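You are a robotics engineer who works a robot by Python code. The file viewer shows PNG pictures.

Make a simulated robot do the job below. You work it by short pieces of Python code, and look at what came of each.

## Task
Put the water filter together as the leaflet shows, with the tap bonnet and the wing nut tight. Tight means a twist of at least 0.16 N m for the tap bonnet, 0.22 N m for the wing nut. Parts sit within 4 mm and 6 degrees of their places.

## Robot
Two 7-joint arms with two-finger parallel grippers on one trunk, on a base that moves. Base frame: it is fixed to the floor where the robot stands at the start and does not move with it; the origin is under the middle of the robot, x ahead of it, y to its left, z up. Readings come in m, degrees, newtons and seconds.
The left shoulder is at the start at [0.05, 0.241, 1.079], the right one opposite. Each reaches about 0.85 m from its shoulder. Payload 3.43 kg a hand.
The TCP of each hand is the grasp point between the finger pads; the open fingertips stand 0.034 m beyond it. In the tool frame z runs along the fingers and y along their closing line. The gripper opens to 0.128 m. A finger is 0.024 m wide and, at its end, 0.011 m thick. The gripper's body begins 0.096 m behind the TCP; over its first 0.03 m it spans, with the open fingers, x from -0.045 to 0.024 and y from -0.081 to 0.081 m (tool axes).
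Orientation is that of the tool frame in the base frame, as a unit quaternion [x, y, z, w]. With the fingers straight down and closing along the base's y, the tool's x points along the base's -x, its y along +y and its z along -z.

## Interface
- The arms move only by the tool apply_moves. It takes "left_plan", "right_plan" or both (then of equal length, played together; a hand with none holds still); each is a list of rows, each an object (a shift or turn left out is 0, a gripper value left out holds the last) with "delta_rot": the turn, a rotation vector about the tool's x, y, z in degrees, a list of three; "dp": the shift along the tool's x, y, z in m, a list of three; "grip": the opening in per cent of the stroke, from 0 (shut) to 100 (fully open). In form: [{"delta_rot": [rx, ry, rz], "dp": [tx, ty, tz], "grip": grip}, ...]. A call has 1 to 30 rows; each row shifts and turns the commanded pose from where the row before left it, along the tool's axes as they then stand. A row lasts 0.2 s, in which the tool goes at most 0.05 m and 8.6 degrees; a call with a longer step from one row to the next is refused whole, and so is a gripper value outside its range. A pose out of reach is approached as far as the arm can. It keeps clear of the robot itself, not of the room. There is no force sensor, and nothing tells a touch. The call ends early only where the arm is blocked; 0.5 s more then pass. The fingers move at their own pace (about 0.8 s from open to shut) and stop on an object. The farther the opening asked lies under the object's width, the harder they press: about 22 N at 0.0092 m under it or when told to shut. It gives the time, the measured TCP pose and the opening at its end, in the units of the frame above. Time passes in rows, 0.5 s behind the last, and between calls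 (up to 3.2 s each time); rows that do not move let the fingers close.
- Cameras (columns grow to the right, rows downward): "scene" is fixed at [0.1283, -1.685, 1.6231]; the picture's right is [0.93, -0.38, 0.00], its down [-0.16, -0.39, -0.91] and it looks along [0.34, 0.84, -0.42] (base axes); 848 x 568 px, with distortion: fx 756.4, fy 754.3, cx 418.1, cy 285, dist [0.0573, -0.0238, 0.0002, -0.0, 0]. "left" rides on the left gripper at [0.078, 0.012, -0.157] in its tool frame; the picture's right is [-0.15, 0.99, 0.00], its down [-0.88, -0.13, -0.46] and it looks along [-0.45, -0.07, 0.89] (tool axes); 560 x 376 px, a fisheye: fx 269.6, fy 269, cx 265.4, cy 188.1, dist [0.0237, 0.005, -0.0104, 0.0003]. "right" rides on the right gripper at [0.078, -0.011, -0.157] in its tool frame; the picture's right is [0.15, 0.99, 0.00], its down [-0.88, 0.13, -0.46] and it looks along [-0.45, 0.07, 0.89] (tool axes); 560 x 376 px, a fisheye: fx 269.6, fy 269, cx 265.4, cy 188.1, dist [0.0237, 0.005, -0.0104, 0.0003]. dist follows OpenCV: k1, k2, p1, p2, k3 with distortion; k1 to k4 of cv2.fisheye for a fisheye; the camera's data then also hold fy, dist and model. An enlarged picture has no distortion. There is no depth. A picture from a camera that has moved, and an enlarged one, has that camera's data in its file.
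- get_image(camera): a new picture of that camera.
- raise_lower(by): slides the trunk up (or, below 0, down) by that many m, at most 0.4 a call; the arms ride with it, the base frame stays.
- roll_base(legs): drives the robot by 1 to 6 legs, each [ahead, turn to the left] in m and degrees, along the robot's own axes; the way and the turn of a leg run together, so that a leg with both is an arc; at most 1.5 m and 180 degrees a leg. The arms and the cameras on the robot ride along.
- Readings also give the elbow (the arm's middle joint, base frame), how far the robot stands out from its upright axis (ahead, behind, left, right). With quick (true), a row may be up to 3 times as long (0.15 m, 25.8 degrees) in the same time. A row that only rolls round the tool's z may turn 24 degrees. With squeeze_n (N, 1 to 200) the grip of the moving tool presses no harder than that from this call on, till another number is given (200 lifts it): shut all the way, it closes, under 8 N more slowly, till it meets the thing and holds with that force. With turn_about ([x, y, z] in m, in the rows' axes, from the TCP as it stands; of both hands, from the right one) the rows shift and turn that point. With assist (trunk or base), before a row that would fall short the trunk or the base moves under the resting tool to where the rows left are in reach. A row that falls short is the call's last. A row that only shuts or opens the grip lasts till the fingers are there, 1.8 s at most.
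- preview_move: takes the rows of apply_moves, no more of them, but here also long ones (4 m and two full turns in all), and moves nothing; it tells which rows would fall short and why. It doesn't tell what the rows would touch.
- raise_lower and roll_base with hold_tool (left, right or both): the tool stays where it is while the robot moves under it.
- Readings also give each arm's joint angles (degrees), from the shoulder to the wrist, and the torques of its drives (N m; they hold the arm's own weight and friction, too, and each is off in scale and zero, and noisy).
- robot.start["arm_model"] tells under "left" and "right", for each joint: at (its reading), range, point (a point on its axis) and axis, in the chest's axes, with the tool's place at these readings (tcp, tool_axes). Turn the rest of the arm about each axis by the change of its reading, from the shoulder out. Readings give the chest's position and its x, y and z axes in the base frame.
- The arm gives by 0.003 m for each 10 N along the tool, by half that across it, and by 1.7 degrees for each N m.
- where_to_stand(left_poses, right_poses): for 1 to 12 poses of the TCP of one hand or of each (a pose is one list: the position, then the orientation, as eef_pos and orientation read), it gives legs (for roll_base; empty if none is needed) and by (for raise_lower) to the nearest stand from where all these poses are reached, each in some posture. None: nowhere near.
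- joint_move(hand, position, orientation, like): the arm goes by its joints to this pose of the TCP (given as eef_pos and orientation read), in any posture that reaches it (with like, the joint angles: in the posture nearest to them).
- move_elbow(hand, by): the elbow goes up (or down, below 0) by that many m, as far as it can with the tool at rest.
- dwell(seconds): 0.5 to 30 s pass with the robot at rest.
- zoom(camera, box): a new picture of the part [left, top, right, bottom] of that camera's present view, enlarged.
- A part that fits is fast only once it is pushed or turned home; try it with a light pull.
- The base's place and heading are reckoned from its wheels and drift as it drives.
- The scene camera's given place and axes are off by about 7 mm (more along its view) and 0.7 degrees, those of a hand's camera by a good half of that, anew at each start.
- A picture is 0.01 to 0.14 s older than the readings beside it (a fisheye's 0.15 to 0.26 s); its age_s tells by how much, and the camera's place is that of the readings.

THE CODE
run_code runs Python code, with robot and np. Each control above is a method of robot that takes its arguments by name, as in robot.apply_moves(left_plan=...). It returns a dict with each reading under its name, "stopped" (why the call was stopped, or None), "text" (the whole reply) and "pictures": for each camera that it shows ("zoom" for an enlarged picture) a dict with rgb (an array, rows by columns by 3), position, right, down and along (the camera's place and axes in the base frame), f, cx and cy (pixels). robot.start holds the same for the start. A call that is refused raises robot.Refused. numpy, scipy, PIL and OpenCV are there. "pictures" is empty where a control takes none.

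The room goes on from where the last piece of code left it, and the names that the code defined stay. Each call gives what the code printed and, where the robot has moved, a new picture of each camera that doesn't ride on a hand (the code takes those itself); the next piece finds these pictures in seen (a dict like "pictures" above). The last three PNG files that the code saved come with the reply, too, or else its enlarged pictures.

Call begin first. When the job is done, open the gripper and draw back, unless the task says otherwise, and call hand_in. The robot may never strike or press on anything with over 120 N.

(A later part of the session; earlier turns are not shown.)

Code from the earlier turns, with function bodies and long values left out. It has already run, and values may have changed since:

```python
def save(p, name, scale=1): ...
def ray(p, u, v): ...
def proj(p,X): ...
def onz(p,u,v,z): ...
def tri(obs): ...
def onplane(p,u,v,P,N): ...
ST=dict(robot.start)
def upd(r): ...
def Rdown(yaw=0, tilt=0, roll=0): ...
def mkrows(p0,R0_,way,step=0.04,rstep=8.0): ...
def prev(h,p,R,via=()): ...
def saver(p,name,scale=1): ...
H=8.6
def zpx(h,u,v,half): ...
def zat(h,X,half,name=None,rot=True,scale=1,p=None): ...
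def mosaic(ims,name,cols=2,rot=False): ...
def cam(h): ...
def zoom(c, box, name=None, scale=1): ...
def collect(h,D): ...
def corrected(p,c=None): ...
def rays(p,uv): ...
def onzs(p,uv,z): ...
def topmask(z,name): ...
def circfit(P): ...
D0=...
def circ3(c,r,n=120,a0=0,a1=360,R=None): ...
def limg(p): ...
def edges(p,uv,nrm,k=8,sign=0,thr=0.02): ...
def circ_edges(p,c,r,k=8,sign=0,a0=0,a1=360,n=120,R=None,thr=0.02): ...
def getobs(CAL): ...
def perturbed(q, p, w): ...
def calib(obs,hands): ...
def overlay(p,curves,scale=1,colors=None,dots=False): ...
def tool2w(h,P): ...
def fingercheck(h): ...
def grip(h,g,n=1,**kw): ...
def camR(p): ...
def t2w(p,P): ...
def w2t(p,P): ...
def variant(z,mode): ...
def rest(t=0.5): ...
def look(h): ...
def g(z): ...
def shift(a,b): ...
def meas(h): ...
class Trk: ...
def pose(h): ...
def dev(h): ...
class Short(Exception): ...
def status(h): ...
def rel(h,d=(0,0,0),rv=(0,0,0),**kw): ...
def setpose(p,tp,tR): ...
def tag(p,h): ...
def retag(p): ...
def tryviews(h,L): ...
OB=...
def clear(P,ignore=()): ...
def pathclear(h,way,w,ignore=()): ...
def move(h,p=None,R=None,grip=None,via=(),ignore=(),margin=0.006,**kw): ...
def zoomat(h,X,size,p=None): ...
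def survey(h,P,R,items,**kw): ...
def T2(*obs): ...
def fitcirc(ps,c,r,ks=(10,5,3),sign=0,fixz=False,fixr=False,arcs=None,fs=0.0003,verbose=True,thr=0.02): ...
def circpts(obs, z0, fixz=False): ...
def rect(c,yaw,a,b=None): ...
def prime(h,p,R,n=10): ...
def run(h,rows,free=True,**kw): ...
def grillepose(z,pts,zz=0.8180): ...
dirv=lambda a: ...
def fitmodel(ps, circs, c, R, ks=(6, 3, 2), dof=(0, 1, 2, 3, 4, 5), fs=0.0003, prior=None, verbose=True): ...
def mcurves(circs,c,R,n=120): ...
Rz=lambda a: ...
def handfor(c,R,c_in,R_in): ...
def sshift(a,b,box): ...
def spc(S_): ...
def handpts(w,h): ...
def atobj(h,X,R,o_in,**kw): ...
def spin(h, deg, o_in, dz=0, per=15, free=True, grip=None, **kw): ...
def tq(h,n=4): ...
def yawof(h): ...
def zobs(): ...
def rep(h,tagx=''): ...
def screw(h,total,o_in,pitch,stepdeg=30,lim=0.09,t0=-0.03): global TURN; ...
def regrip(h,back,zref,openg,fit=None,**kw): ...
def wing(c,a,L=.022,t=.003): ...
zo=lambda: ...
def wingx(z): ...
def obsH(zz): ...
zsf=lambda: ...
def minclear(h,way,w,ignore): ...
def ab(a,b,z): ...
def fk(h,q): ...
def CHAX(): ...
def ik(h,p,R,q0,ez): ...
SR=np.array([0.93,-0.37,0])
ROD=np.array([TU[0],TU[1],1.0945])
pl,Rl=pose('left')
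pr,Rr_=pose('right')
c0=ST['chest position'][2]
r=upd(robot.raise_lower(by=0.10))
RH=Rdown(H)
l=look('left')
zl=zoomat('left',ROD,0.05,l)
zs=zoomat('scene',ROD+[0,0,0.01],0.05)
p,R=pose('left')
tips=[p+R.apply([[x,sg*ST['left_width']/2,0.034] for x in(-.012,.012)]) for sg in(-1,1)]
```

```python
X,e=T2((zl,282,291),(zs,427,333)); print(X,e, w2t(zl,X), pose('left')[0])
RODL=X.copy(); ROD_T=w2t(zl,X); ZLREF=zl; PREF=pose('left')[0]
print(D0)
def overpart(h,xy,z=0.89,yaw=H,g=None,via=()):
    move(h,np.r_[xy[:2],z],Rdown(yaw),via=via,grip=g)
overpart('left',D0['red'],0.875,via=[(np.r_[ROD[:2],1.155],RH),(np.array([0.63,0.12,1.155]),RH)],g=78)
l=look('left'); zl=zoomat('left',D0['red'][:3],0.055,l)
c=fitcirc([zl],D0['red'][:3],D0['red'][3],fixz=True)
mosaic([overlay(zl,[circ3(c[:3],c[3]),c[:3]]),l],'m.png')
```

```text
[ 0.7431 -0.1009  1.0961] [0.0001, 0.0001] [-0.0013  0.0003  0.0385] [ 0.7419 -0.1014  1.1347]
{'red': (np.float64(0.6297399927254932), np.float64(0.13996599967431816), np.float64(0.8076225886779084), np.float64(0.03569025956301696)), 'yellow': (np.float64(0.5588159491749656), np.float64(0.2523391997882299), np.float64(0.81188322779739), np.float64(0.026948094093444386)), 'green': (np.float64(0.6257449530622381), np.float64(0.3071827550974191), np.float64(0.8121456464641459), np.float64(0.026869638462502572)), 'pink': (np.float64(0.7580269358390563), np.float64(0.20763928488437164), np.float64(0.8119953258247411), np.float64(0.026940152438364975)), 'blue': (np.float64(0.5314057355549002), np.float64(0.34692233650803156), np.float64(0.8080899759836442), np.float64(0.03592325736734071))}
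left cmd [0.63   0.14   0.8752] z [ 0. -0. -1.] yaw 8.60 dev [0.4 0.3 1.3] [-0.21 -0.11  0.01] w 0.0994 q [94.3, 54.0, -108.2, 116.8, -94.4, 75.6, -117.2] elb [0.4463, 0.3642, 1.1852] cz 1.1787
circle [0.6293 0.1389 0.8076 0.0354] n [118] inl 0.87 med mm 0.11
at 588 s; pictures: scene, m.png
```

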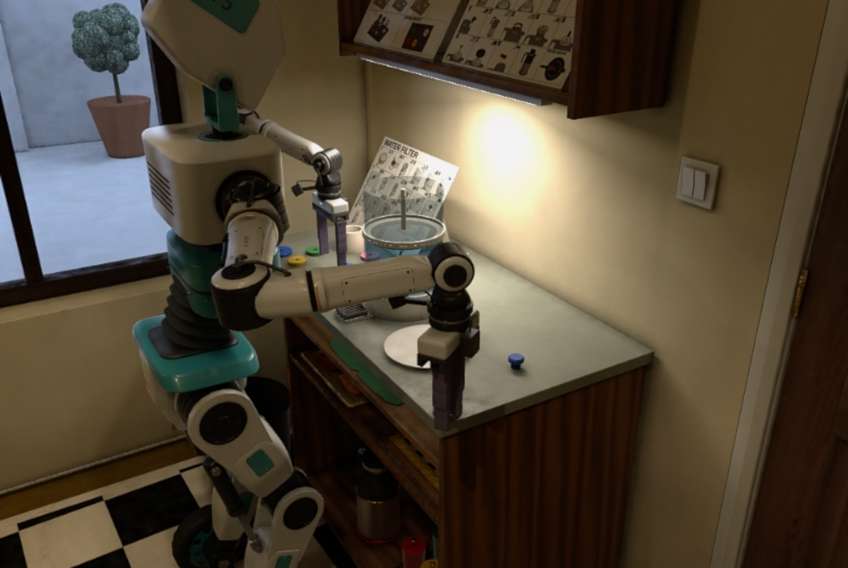

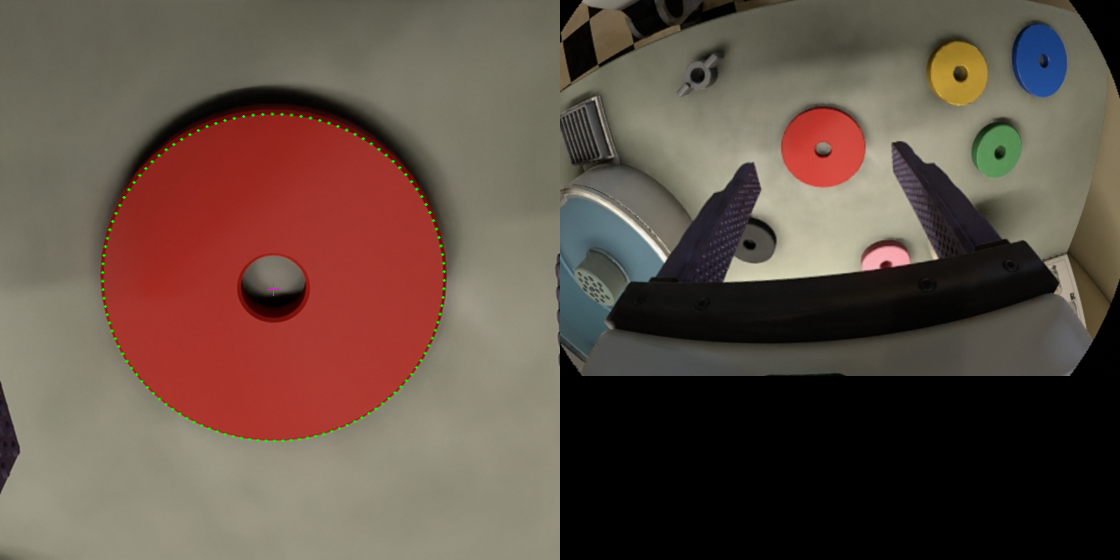

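```python
def pickdisc(h,name,c,r,yaw=H,zt=0.8358,extra=0.014):
    R=Rdown(yaw); g_=(2*r+extra)/0.00128
    move(h,np.r_[c[:2],0.850],R,grip=g_,ignore=[name],step=0.02,quiet=True)
    z=zoomat(h,c[:3],0.055); c2=fitcirc([z],c[:3],c[3],fixz=True)
    if np.linalg.norm(c2[:2]-c[:2])>0.003: print('MOVED?',c2); save(z,'m.png'); raise Short()
    t0=np.array(ST[h+'_joint torques'])
    move(h,np.r_[c2[:2],zt],R,ignore=[name,'table'],step=0.008,quiet=True)
    print('down dev',*dev(h),'dt',(np.array(ST[h+'_joint torques'])-t0).round(1))
    w=2*r/0.00128
    robot.apply_moves(**{h+'_plan':[{'grip':float(x)} for x in (w+5,w+2,w-1,w-4)]})
    print('width',grip(h,max(0,w-12),2),*dev(h))
    OB.pop(name,None)
    rel(h,[0,0,0.03],step=0.012,ignore=['table'],quiet=True)
    return c2
def inhand(h,zin,r,name='m.png',size=0.05):
    rest(); p,R=pose(h); X=p+R.apply([0,0,zin]); z=zoomat(h,X,size)
    X=t2w(z,np.array([0,0,zin])); c=fitcirc([z],X,r,fixz=True,ks=(14,7,3))
    o=w2t(z,c[:3]); print('in hand',o.round(4),'r',c[3].round(4))
    return o,z,c
c=pickdisc('left','red',c,0.036)
o,z,cc=inhand('left',0.8358-0.8076,0.0357)
zs=zoomat('scene',cc[:3],0.05)
mosaic([overlay(z,[circ3(cc[:3],cc[3]),cc[:3]]),zs],'m.png')
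```

```text
circle [0.6296 0.1399 0.8076 0.0354] n [117] inl 0.87 med mm 0.1
down dev [ 0.3  1.4 -0.3] [-0.11 -0.11  0.01] dt [ 0.1 -0.7  0.2 -0.2 -0.  -0.  -0. ]
width 0.0702 [ 0.4  1.3 -0.2] [-0.22 -0.12  0.01]
circle [0.6304 0.14   0.8377 0.0353] n [112] inl 0.95 med mm 0.07
in hand [-0.0006 -0.0001  0.0282] r 0.0353
at 593 s; pictures: scene, m.png
```

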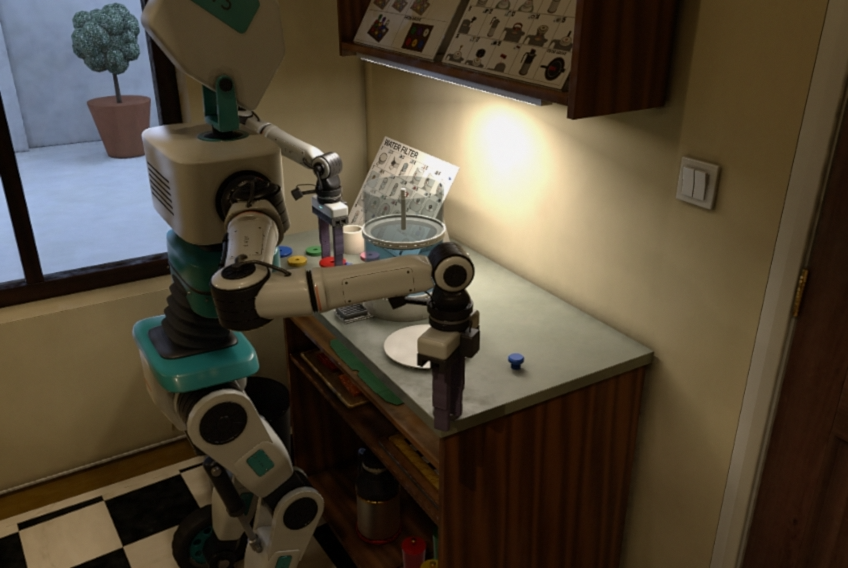

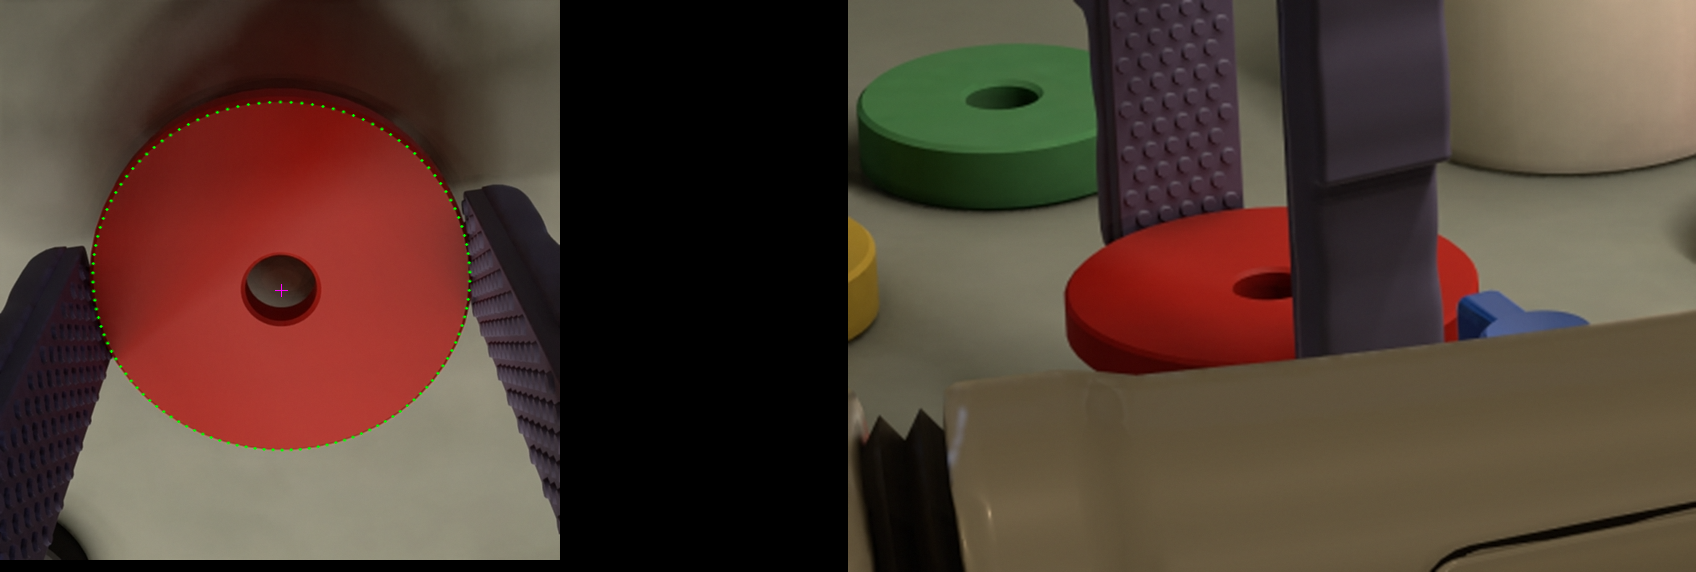

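```python
def torod(h,o,zb,R=RH,gap=0.003,rod=None):
    rod=RODL if rod is None else rod
    p,_=pose(h); ob=np.array([o[0],o[1],zb]); zc=max(1.155,1.115+zb)
    t=rod+[0,0,gap]-R.apply(ob)
    move(h,t,R,via=[(np.r_[p[:2],zc],pose(h)[1]),(np.r_[t[:2],zc],R),(t+[0,0,0.006],R)],ignore=['rod'])
    return ob
def rodpics(h='left',name='m.png',rod=None):
    rod=RODL if rod is None else rod
    l=look(h); zl=zoomat(h,rod+[0,0,0.01],0.022,l); zw=zoomat(h,rod,0.11,l); zs=zoomat('scene',rod+[0,0,0.005],0.03)
    mosaic([overlay(zl,[rod,circ3(rod,0.0045,40)]),zs,zw],name); return zl,zs,zw
ob=torod('left',o,0.036)
zl,zs,zw=rodpics()
```

```text
left cmd [ 0.7425 -0.1008  1.135 ] z [ 0.  0. -1.] yaw 8.60 dev [-0.2  0.1 -1.5] [-0.11 -0.12  0.01] w 0.0702 q [116.1, 2.4, -92.8, 65.9, -65.3, 98.9, -115.3] elb [0.5641, 0.1358, 1.313] cz 1.1789
at 598 s; pictures: scene, m.png
```

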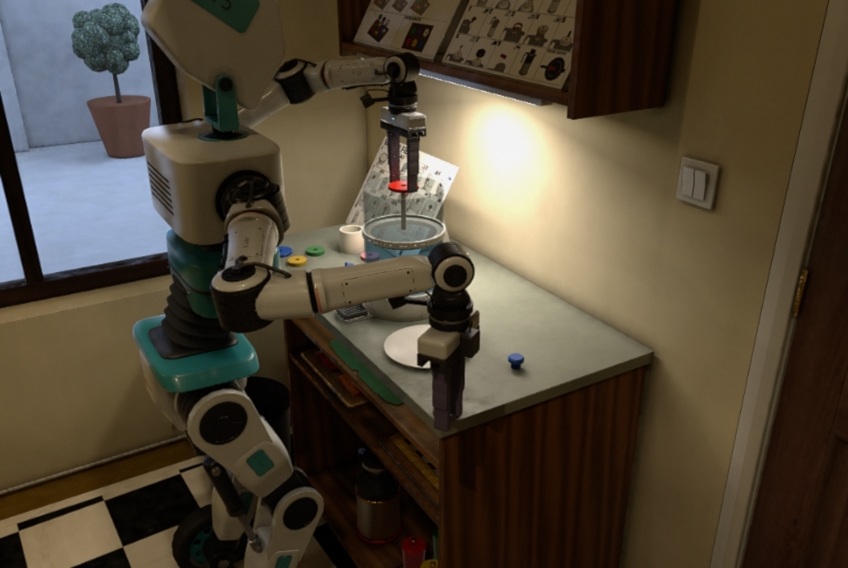

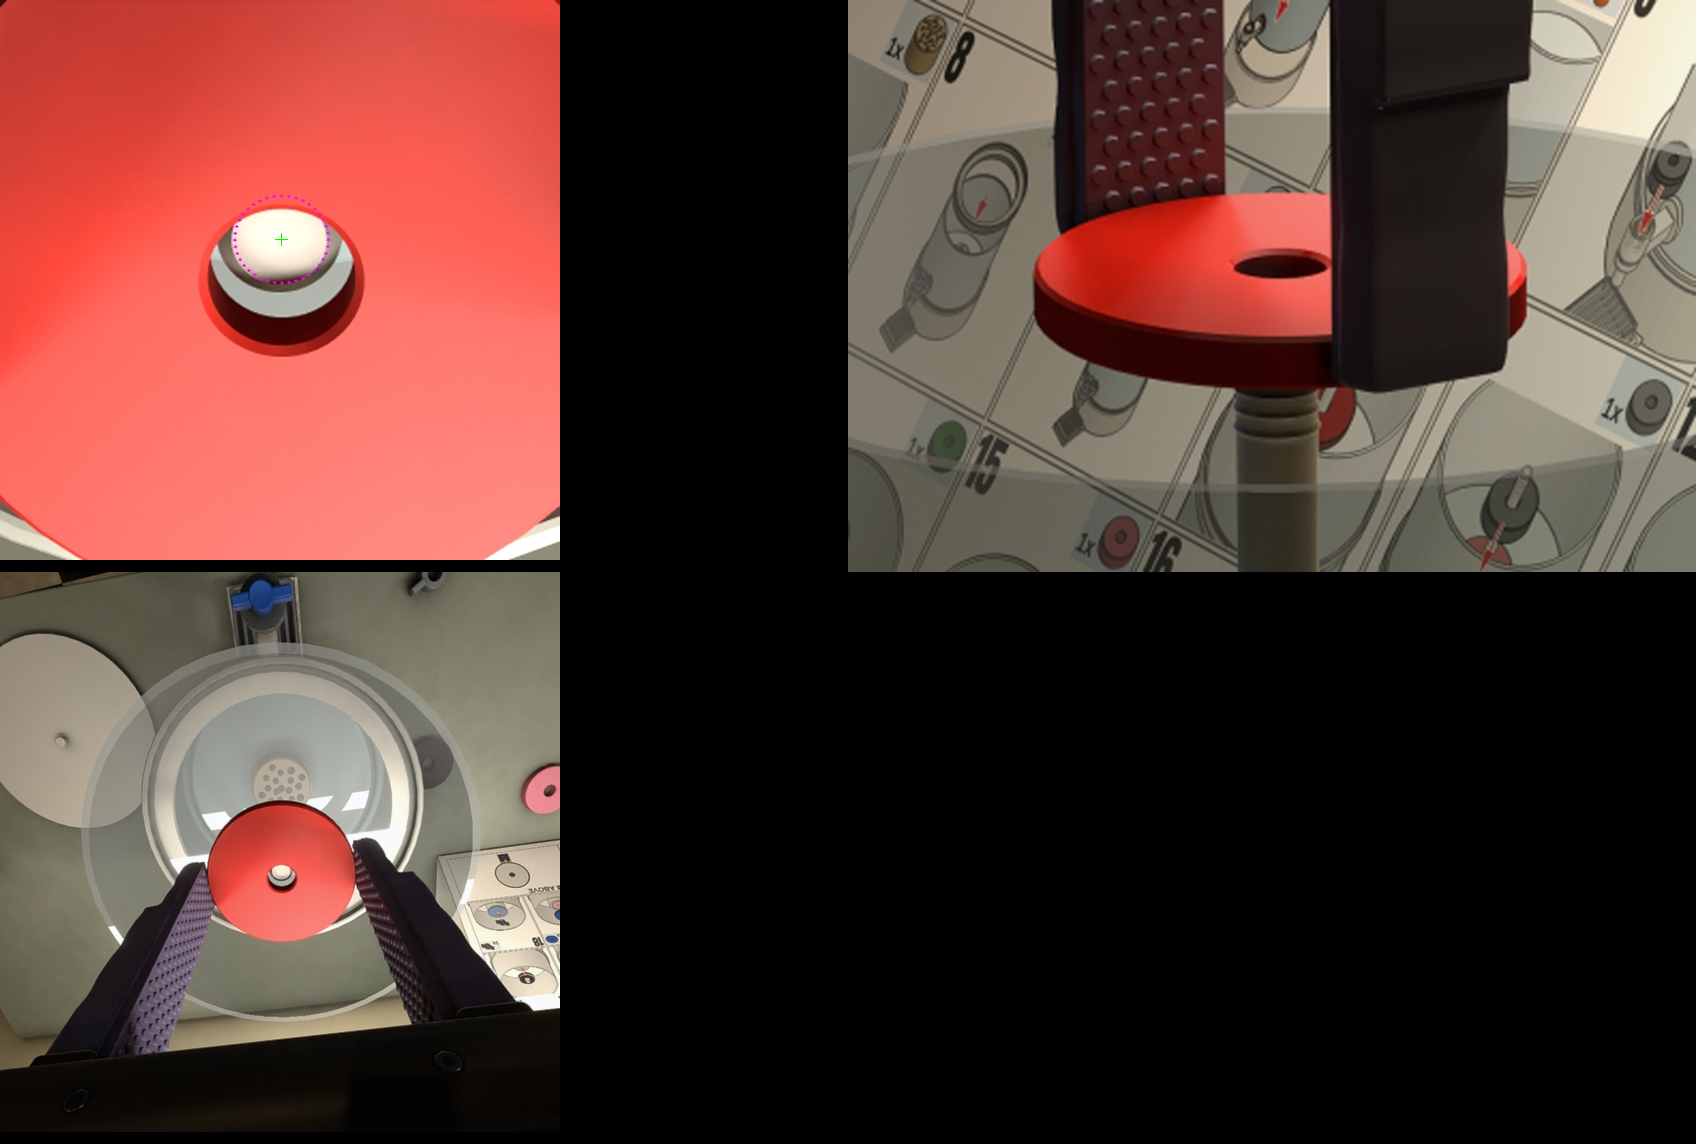

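```python
IGD=['rod','stack']
def tq1(h): return np.array(ST[h+'_joint torques'])
def Fest(h,dt):
    # force on the tool from the change of the joint torques (least squares)
    q=ST[h+'_joint angles']; p,R,pts=fk(h,q); J=np.zeros((3,7))
    for i in range(7):
        q2=np.array(q,float); q2[i]+=0.1; J[:,i]=(fk(h,q2)[0]-p)/np.radians(0.1)
    W=1/np.array([.25,.5,.15,.2,.05,.04,.02])
    return np.linalg.lstsq((J.T*W[:,None]),-dt*W,rcond=None)[0]
def slide(h,ob,zs_,xy=None,R=None,flim=4.0,verbose=True):
    R=pose(h)[1] if R is None else R
    if xy is None: xy=(pose(h)[0]+R.apply(ob))[:2]
    t0=tq1(h)
    for z in zs_:
        atobj(h,np.r_[xy,z],R,ob,free=False,quiet=True,ignore=IGD,step=0.012,check=False)
        t=tq1(h); F=Fest(h,t-t0); d=dev(h)[0]
        if verbose: print(round(z,4),'dev',d,'F',F.round(1))
        if F[2]>flim or d[2]>3.0 or np.hypot(F[0],F[1])>8: print('touch at',z); return z
        if F[2]<1.2 and z>zs_[-1]+0.009: t0=t
    return None
z=slide('left',ob,[1.096,1.093,1.089,1.082,1.07,1.05,1.03,1.012,1.003,0.999,0.997,0.9955,0.994])
zs=zoomat('scene',RODL+[0,0,-0.05],0.08); zl=zoomat('left',RODL+[0,0,-0.09],0.07)
mosaic([zl,zs],'m.png')
```

```text
1.096 dev [-0.4  1.6 -0.5] F [-0.4  0.2  1.8]
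1.093 dev [-0.3  2.2 -0.1] F [-1.5 -0.6  0.5]
1.089 dev [ 1.6  1.4 -0.9] F [ 1.1  0.5 -0.6]
1.082 dev [ 0.1  0.7 -0.3] F [-0.1  0.3  0.5]
1.07 dev [-0.1  0.1 -1.2] F [ 0.6 -0.1 -0.1]
1.05 dev [-0.2  1.6 -2. ] F [-0.3  0.4 -0.2]
1.03 dev [ 0.1  0.3 -1.5] F [ 0.5 -0.2 -0.6]
1.012 dev [ 1.2  1.1 -1.2] F [-0.2  0.1 -0.5]
1.003 dev [ 0.5  0.7 -1.3] F [-0.2 -0.1  0.6]
0.999 dev [ 0.6  1.4 -1.1] F [-0.2  0.   0.6]
0.997 dev [ 0.1  0.7 -0.8] F [-0.2 -0.   0.6]
0.9955 dev [0.1 0.7 0.5] F [-0.7  0.4  2.9]
0.994 dev [0.1 0.8 1.9] F [-0.7  0.4  7.1]
touch at 0.994
at 606 s; pictures: scene, m.png
```

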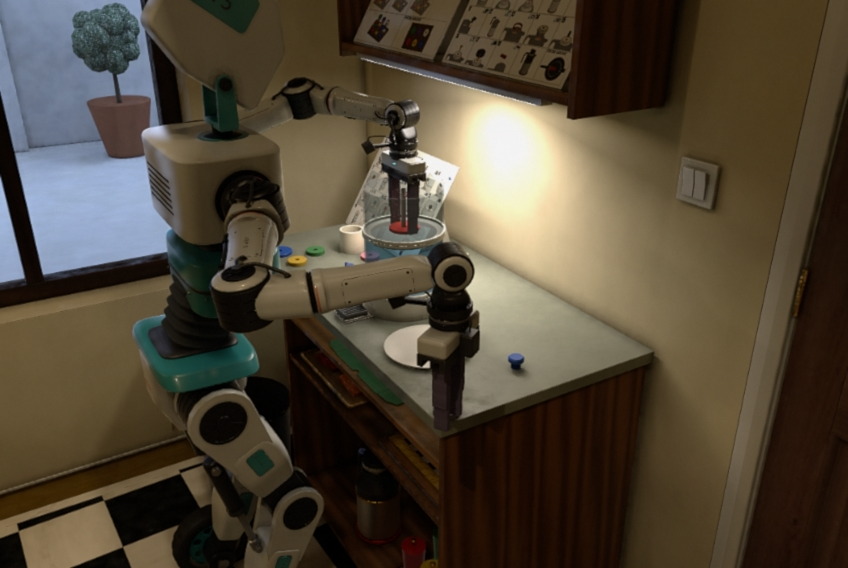

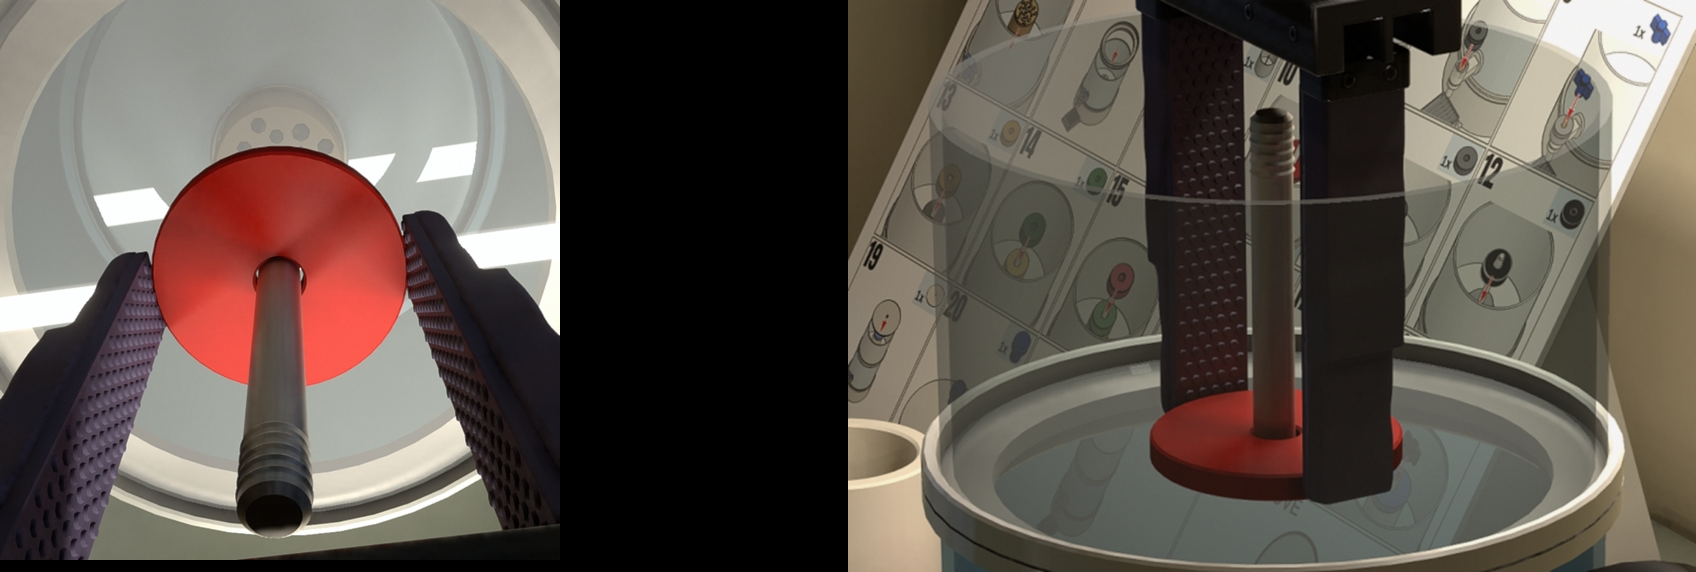

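```python
def letgo(h,ob,z,r,extra=0.014,ztop=1.155):
    R=pose(h)[1]; xy=(pose(h)[0]+R.apply(ob))[:2]
    atobj(h,np.r_[xy,z],R,ob,free=False,quiet=True,ignore=IGD,check=False)
    w=2*r/0.00128
    robot.apply_moves(**{h+'_plan':[{'grip':float(x)} for x in (w-5,w-1,w+3)]}); grip(h,(2*r+extra)/0.00128)
    p=pose(h)[0]
    move(h,p+[0,0,0.015],R,free=False,quiet=True,ignore=IGD,step=0.008)
    move(h,np.r_[p[:2],ztop],R,quiet=True,ignore=IGD,step=0.03)
letgo('left',ob,0.996,0.036)
l=look('left'); zl=zoomat('left',RODL+[0,0,-0.05],0.06,l); zs=zoomat('scene',RODL+[0,0,-0.05],0.08)
X=onz(corrected(zl),0,0,1.0961)
mosaic([overlay(zl,[RODL,circ3(RODL,0.0045,40),circ3(np.r_[RODL[:2],1.004],0.0355)]),zs],'m.png')
move('left',[0.66,0.17,1.05],RH,via=[(np.array([0.67,0.14,1.155]),RH)])
GY=np.array([0.639,-0.581,0.812,0.027]); YR=-10
move('right',[0.639,-0.581,0.88],Rdown(YR),via=[(np.array([0.62,-0.62,0.95]),Rdown(-25))],grip=56)
r=look('right'); zr=zoomat('right',GY[:3],0.05,r)
c=fitcirc([zr],GY[:3],GY[3],fixz=True,ks=(25,10,5,3))
mosaic([overlay(zr,[circ3(c[:3],c[3]),c[:3]]),r],'m2.png')
```

```text
left cmd [0.66   0.17   1.0499] z [ 0. -0. -1.] yaw 8.60 dev [-0.1 -0.4 -1.6] [-0.09 -0.23  0.  ] w 0.0862 q [111.9, 54.3, -98.0, 107.3, -75.0, 95.4, -127.3] elb [0.4339, 0.367, 1.249] cz 1.1794
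right cmd [ 0.6388 -0.581   0.8802] z [ 0.001 -0.001 -1.   ] yaw -9.94 dev [-0.4 -0.1  1. ] [-0.32 -0.15  0.18] w 0.0713 q [92.9, 101.7, -103.8, 117.6, -96.0, 80.7, -145.1] elb [0.3625, -0.6873, 1.1667] cz 1.1732
circle [ 0.6391 -0.5813  0.812   0.0269] n [101] inl 0.92 med mm 0.04
at 615 s; pictures: scene, m.png, m2.png
```

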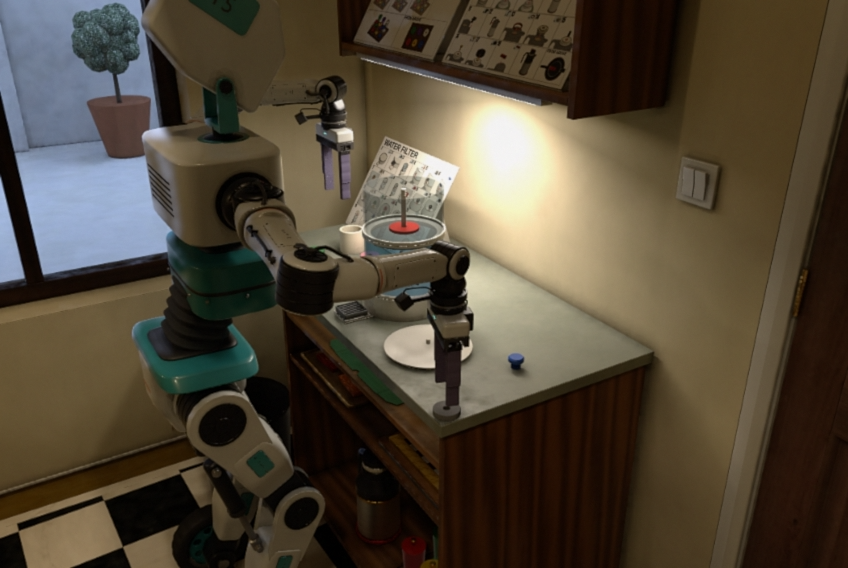

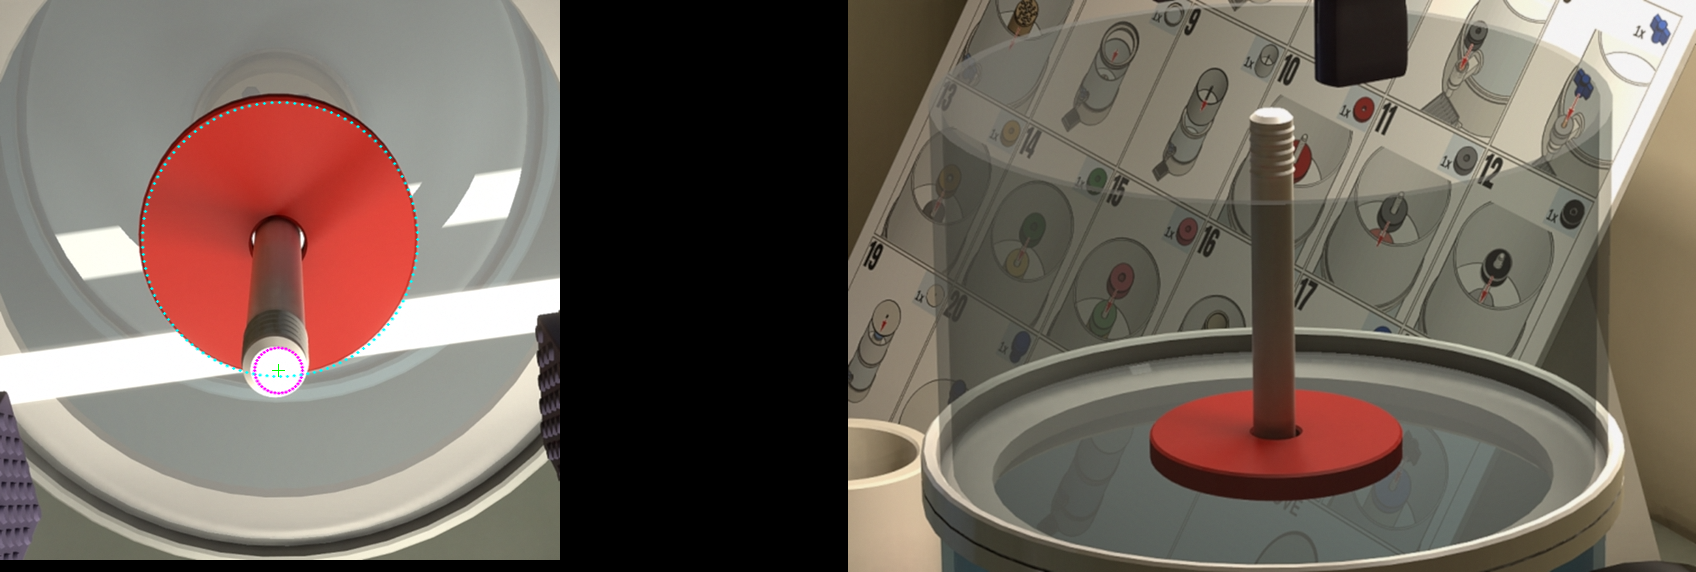

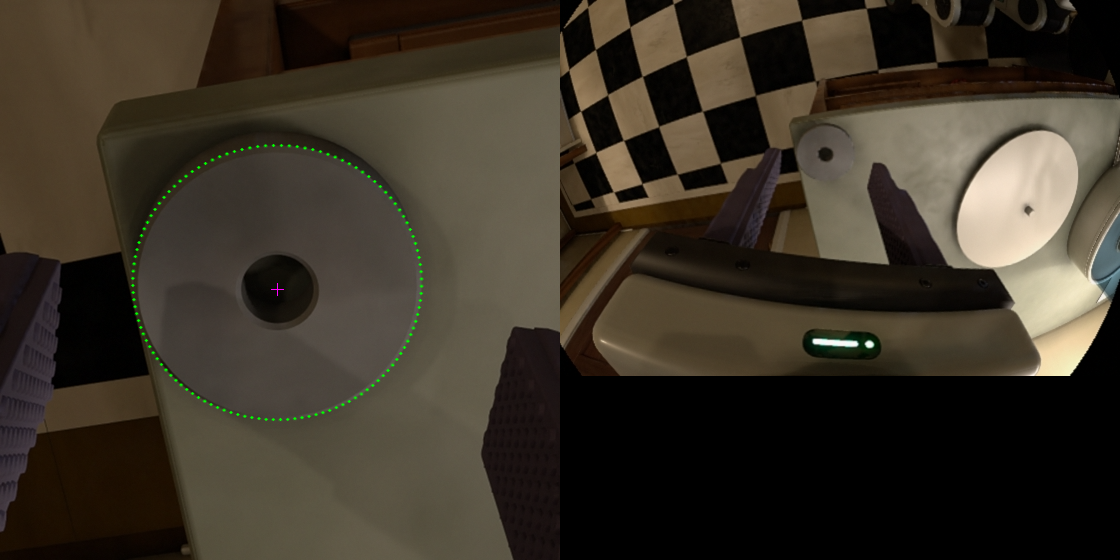

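```python
OB['stack']=[RODL[0],RODL[1],0.036,0.99,1.0045,0]
c=pickdisc('right','grey',c,0.027,yaw=YR,zt=0.8365)
o,z,cc=inhand('right',0.8365-0.812,0.0269)
zs=zoomat('scene',cc[:3],0.05)
mosaic([overlay(z,[circ3(cc[:3],cc[3]),cc[:3]]),zs],'m.png')
```

```text
circle [ 0.6391 -0.5812  0.812   0.0266] n [98] inl 0.86 med mm 0.09
down dev [-0.4  0.7  0.6] [0.02 0.3  0.11] dt [-0.4  1.  -0.1  0.6 -0.1 -0.   0. ]
width 0.0528 [ 0.8 -0.5  1.4] [-0.23  0.09  0.11]
circle [ 0.6396 -0.5813  0.8421  0.0268] n [108] inl 0.73 med mm 0.13
in hand [-0.0006  0.      0.0245] r 0.0268
at 620 s; pictures: scene, m.png
```

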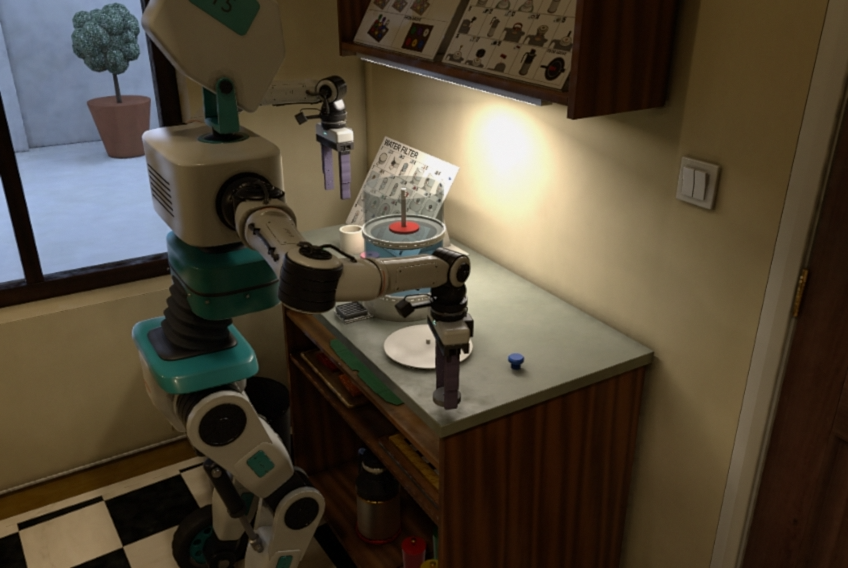

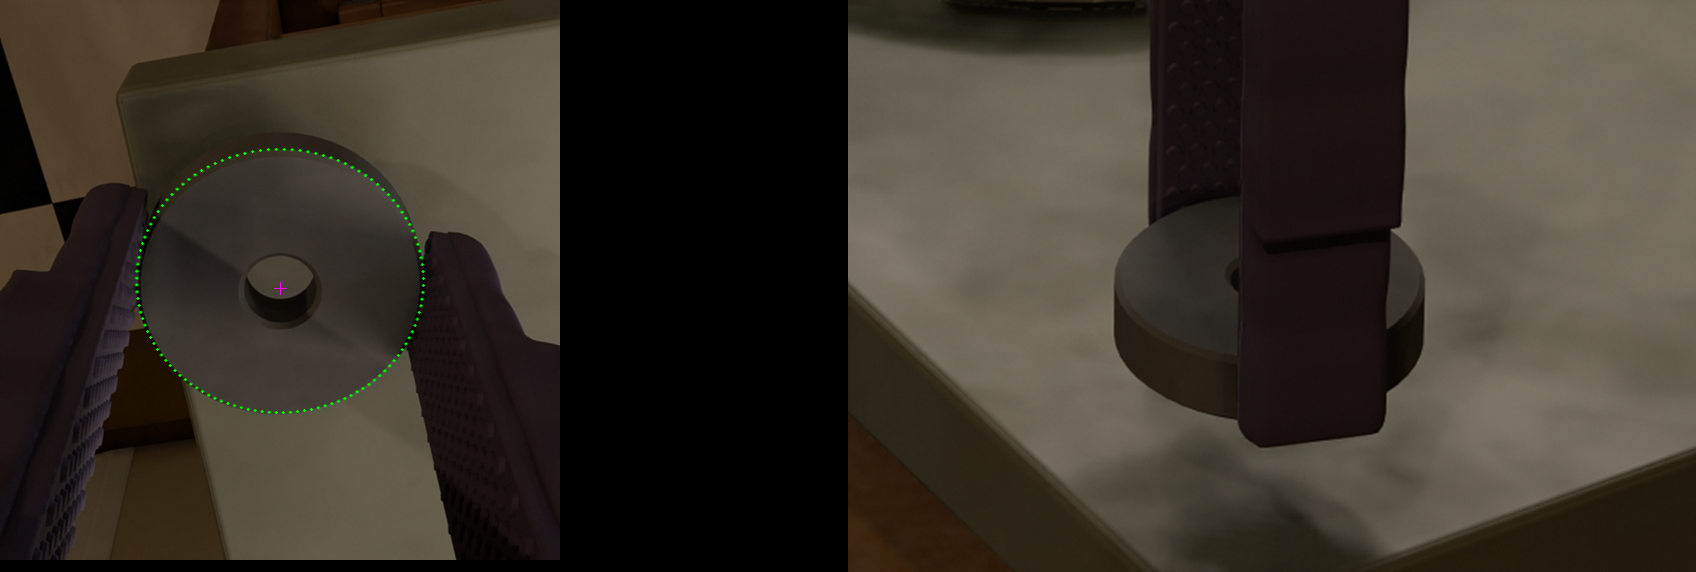

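```python
RR=Rdown(YR)
move('right',[0.73,-0.34,1.05],RR,via=[(np.array([0.66,-0.54,0.93]),RR)])
ob=torod('right',o,0.0365,R=RR,gap=0.004)
zl,zs,zw=rodpics('right')
```

```text
right cmd [ 0.7299 -0.3398  1.0498] z [ 0.    -0.001 -1.   ] yaw -9.99 dev [ 0.1  0.6 -0.2] [-0.21 -0.08  0.01] w 0.0524 q [104.2, 55.9, -87.6, 108.9, -77.8, 100.8, -106.9] elb [0.5769, -0.5912, 1.2264] cz 1.1792
right cmd [ 0.7427 -0.1007  1.1365] z [-0. -0. -1.] yaw -10.01 dev [1.1 0.9 0.1] [-0.11 -0.11  0.14] w 0.0524 q [117.9, 11.3, -94.7, 73.8, -64.0, 98.4, -98.0] elb [0.6365, -0.3764, 1.3219] cz 1.1776
at 626 s; pictures: scene, m.png
```

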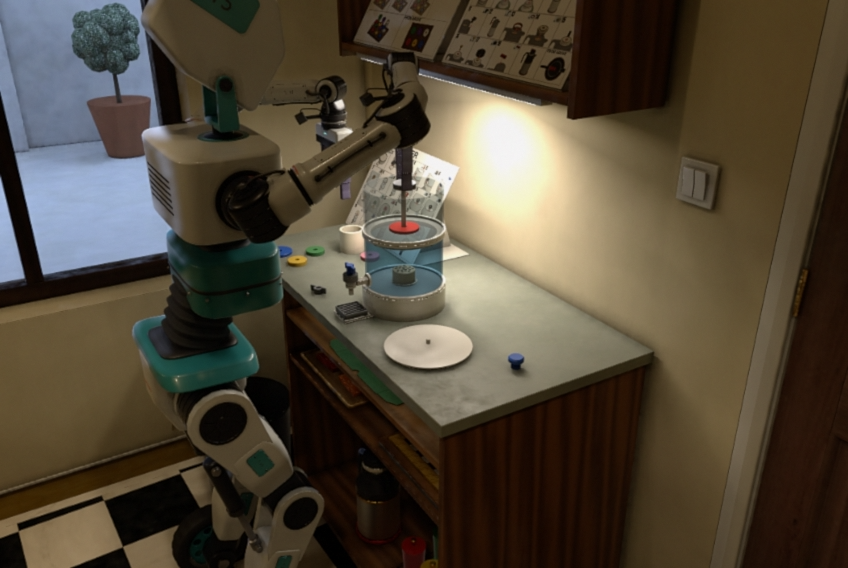

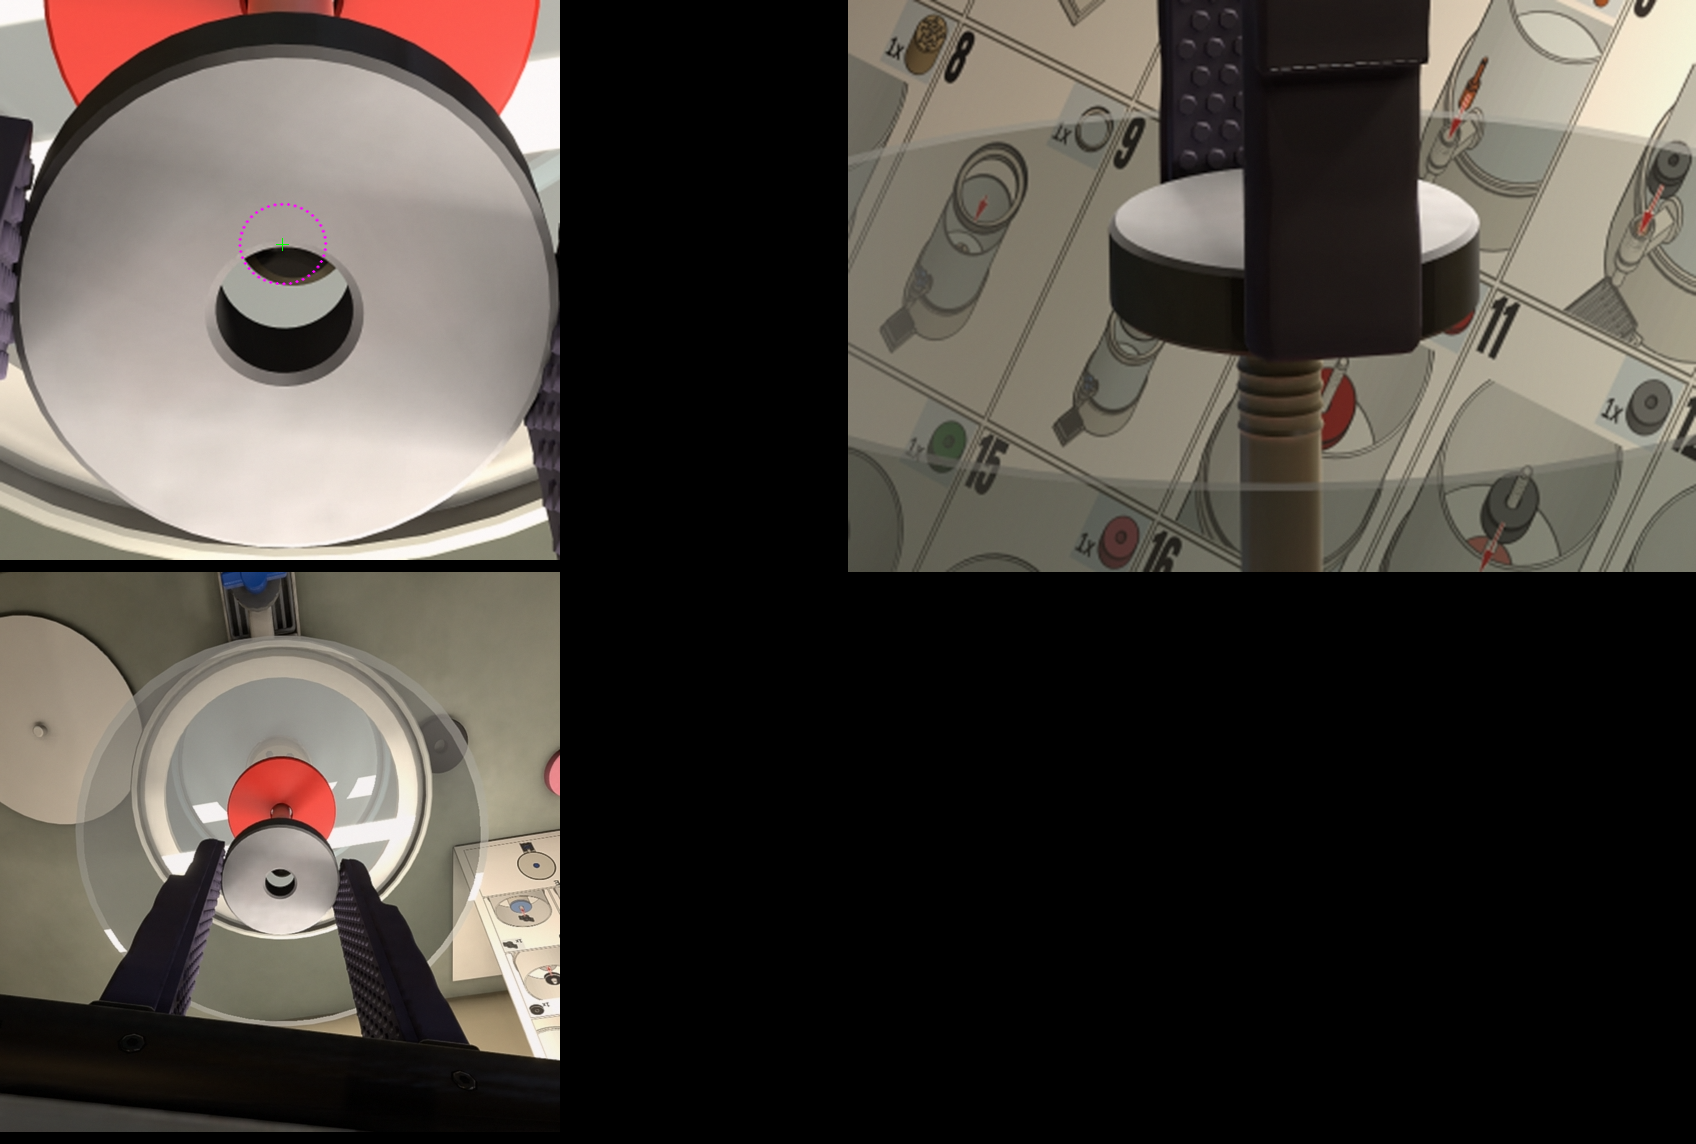

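```python
def nudge(h,ds,dy,gap,ob,rod=None):
    # ds: mm along scene right, dy: mm along tool y
    p,R=pose(h); ty=R.apply([0,1,0]); d=np.linalg.solve(np.array([SR[:2],ty[:2]]),np.array([ds,dy])/1000)
    X=p+R.apply(ob); X[:2]+=d; X[2]=(RODL[2] if rod is None else rod)+gap; t=X-R.apply(ob)
    move(h,t,R,via=[(t+[0,0,0.005]+np.r_[d,0]*0.0,R)],ignore=['rod'],quiet=True); return X
X=nudge('right',-2.0,0.9,0.002,ob); print(X)
zl,zs,zw=rodpics('right')
```

```text
[ 0.7418 -0.0995  1.0981]
at 627 s; pictures: scene, m.png
```

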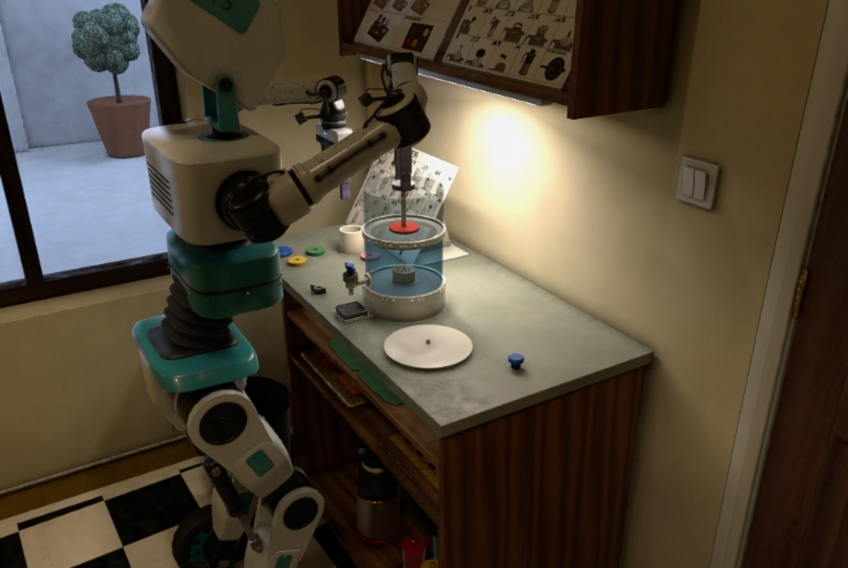

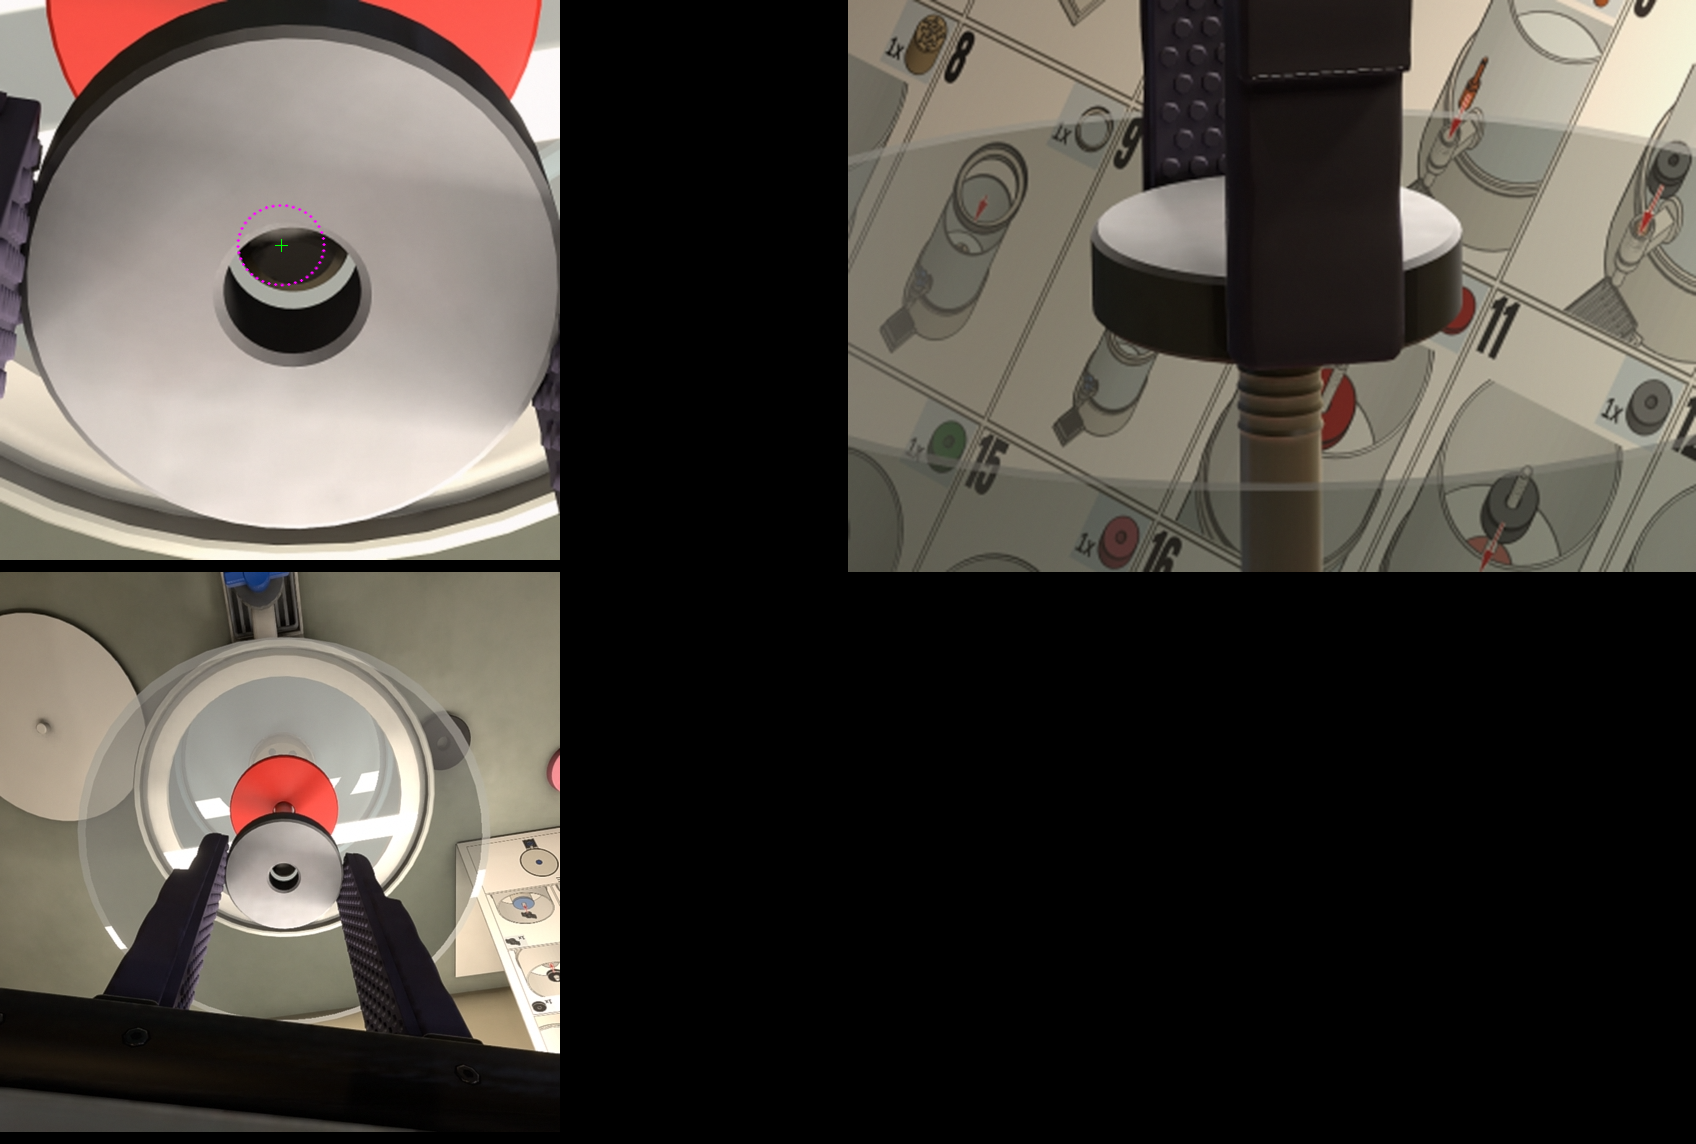

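```python
RODR=np.r_[X[:2]+0.0003*SR[:2],RODL[2]]
def zlist(zs0,ztop=1.0961):
    L=[ztop-0.001,ztop-0.004,ztop-0.008]; z=ztop-0.016
    while z>zs0+0.012: L.append(z); z-=0.016
    L=[a for a in L if a>zs0+0.007]
    return L+[zs0+0.006,zs0+0.003,zs0+0.001,zs0-0.0005,zs0-0.002,zs0-0.0035]
z=slide('right',ob,zlist(1.0045),xy=RODR[:2])
zs=zoomat('scene',RODL+[0,0,-0.05],0.08); zl=zoomat('right',RODL+[0,0,-0.08],0.06)
mosaic([zl,zs],'m.png')
```

```text
1.0951 dev [ 1.1 -0.6  0.8] F [-0.4 -0.1  0.2]
1.0921 dev [ 0.3  0.3 -0.6] F [ 0.2 -0.1  0.1]
1.0881 dev [1.3 0.  0.9] F [-0.2 -0.2  0.4]
1.0801 dev [-0.6  0.1  0.4] F [ 0.5  0.5 -1.7]
1.0641 dev [1.4 1.  1.1] F [-0.3 -0.5  1.7]
1.0481 dev [ 0.7 -0.1  0.3] F [-0.2 -0.3  0.2]
1.0321 dev [-0.1  0.  -0.5] F [ 0.4  0.3 -0.3]
1.0105 dev [ 0.  -0.4  1. ] F [-0.3 -0.4  0.5]
1.0075 dev [0.9 0.6 1.3] F [-0.1 -0.2  0.4]
1.0055 dev [-0.4 -0.8  0.8] F [ 0.  -0.2  0. ]
1.004 dev [0.5 1.2 0.1] F [ 0.1 -0.   0.3]
1.0025 dev [0.2 1.  1.2] F [0.4 1.4 1.8]
1.001 dev [0.1 0.8 2.6] F [0.1 0.2 4.5]
touch at 1.001
at 634 s; pictures: scene, m.png
```

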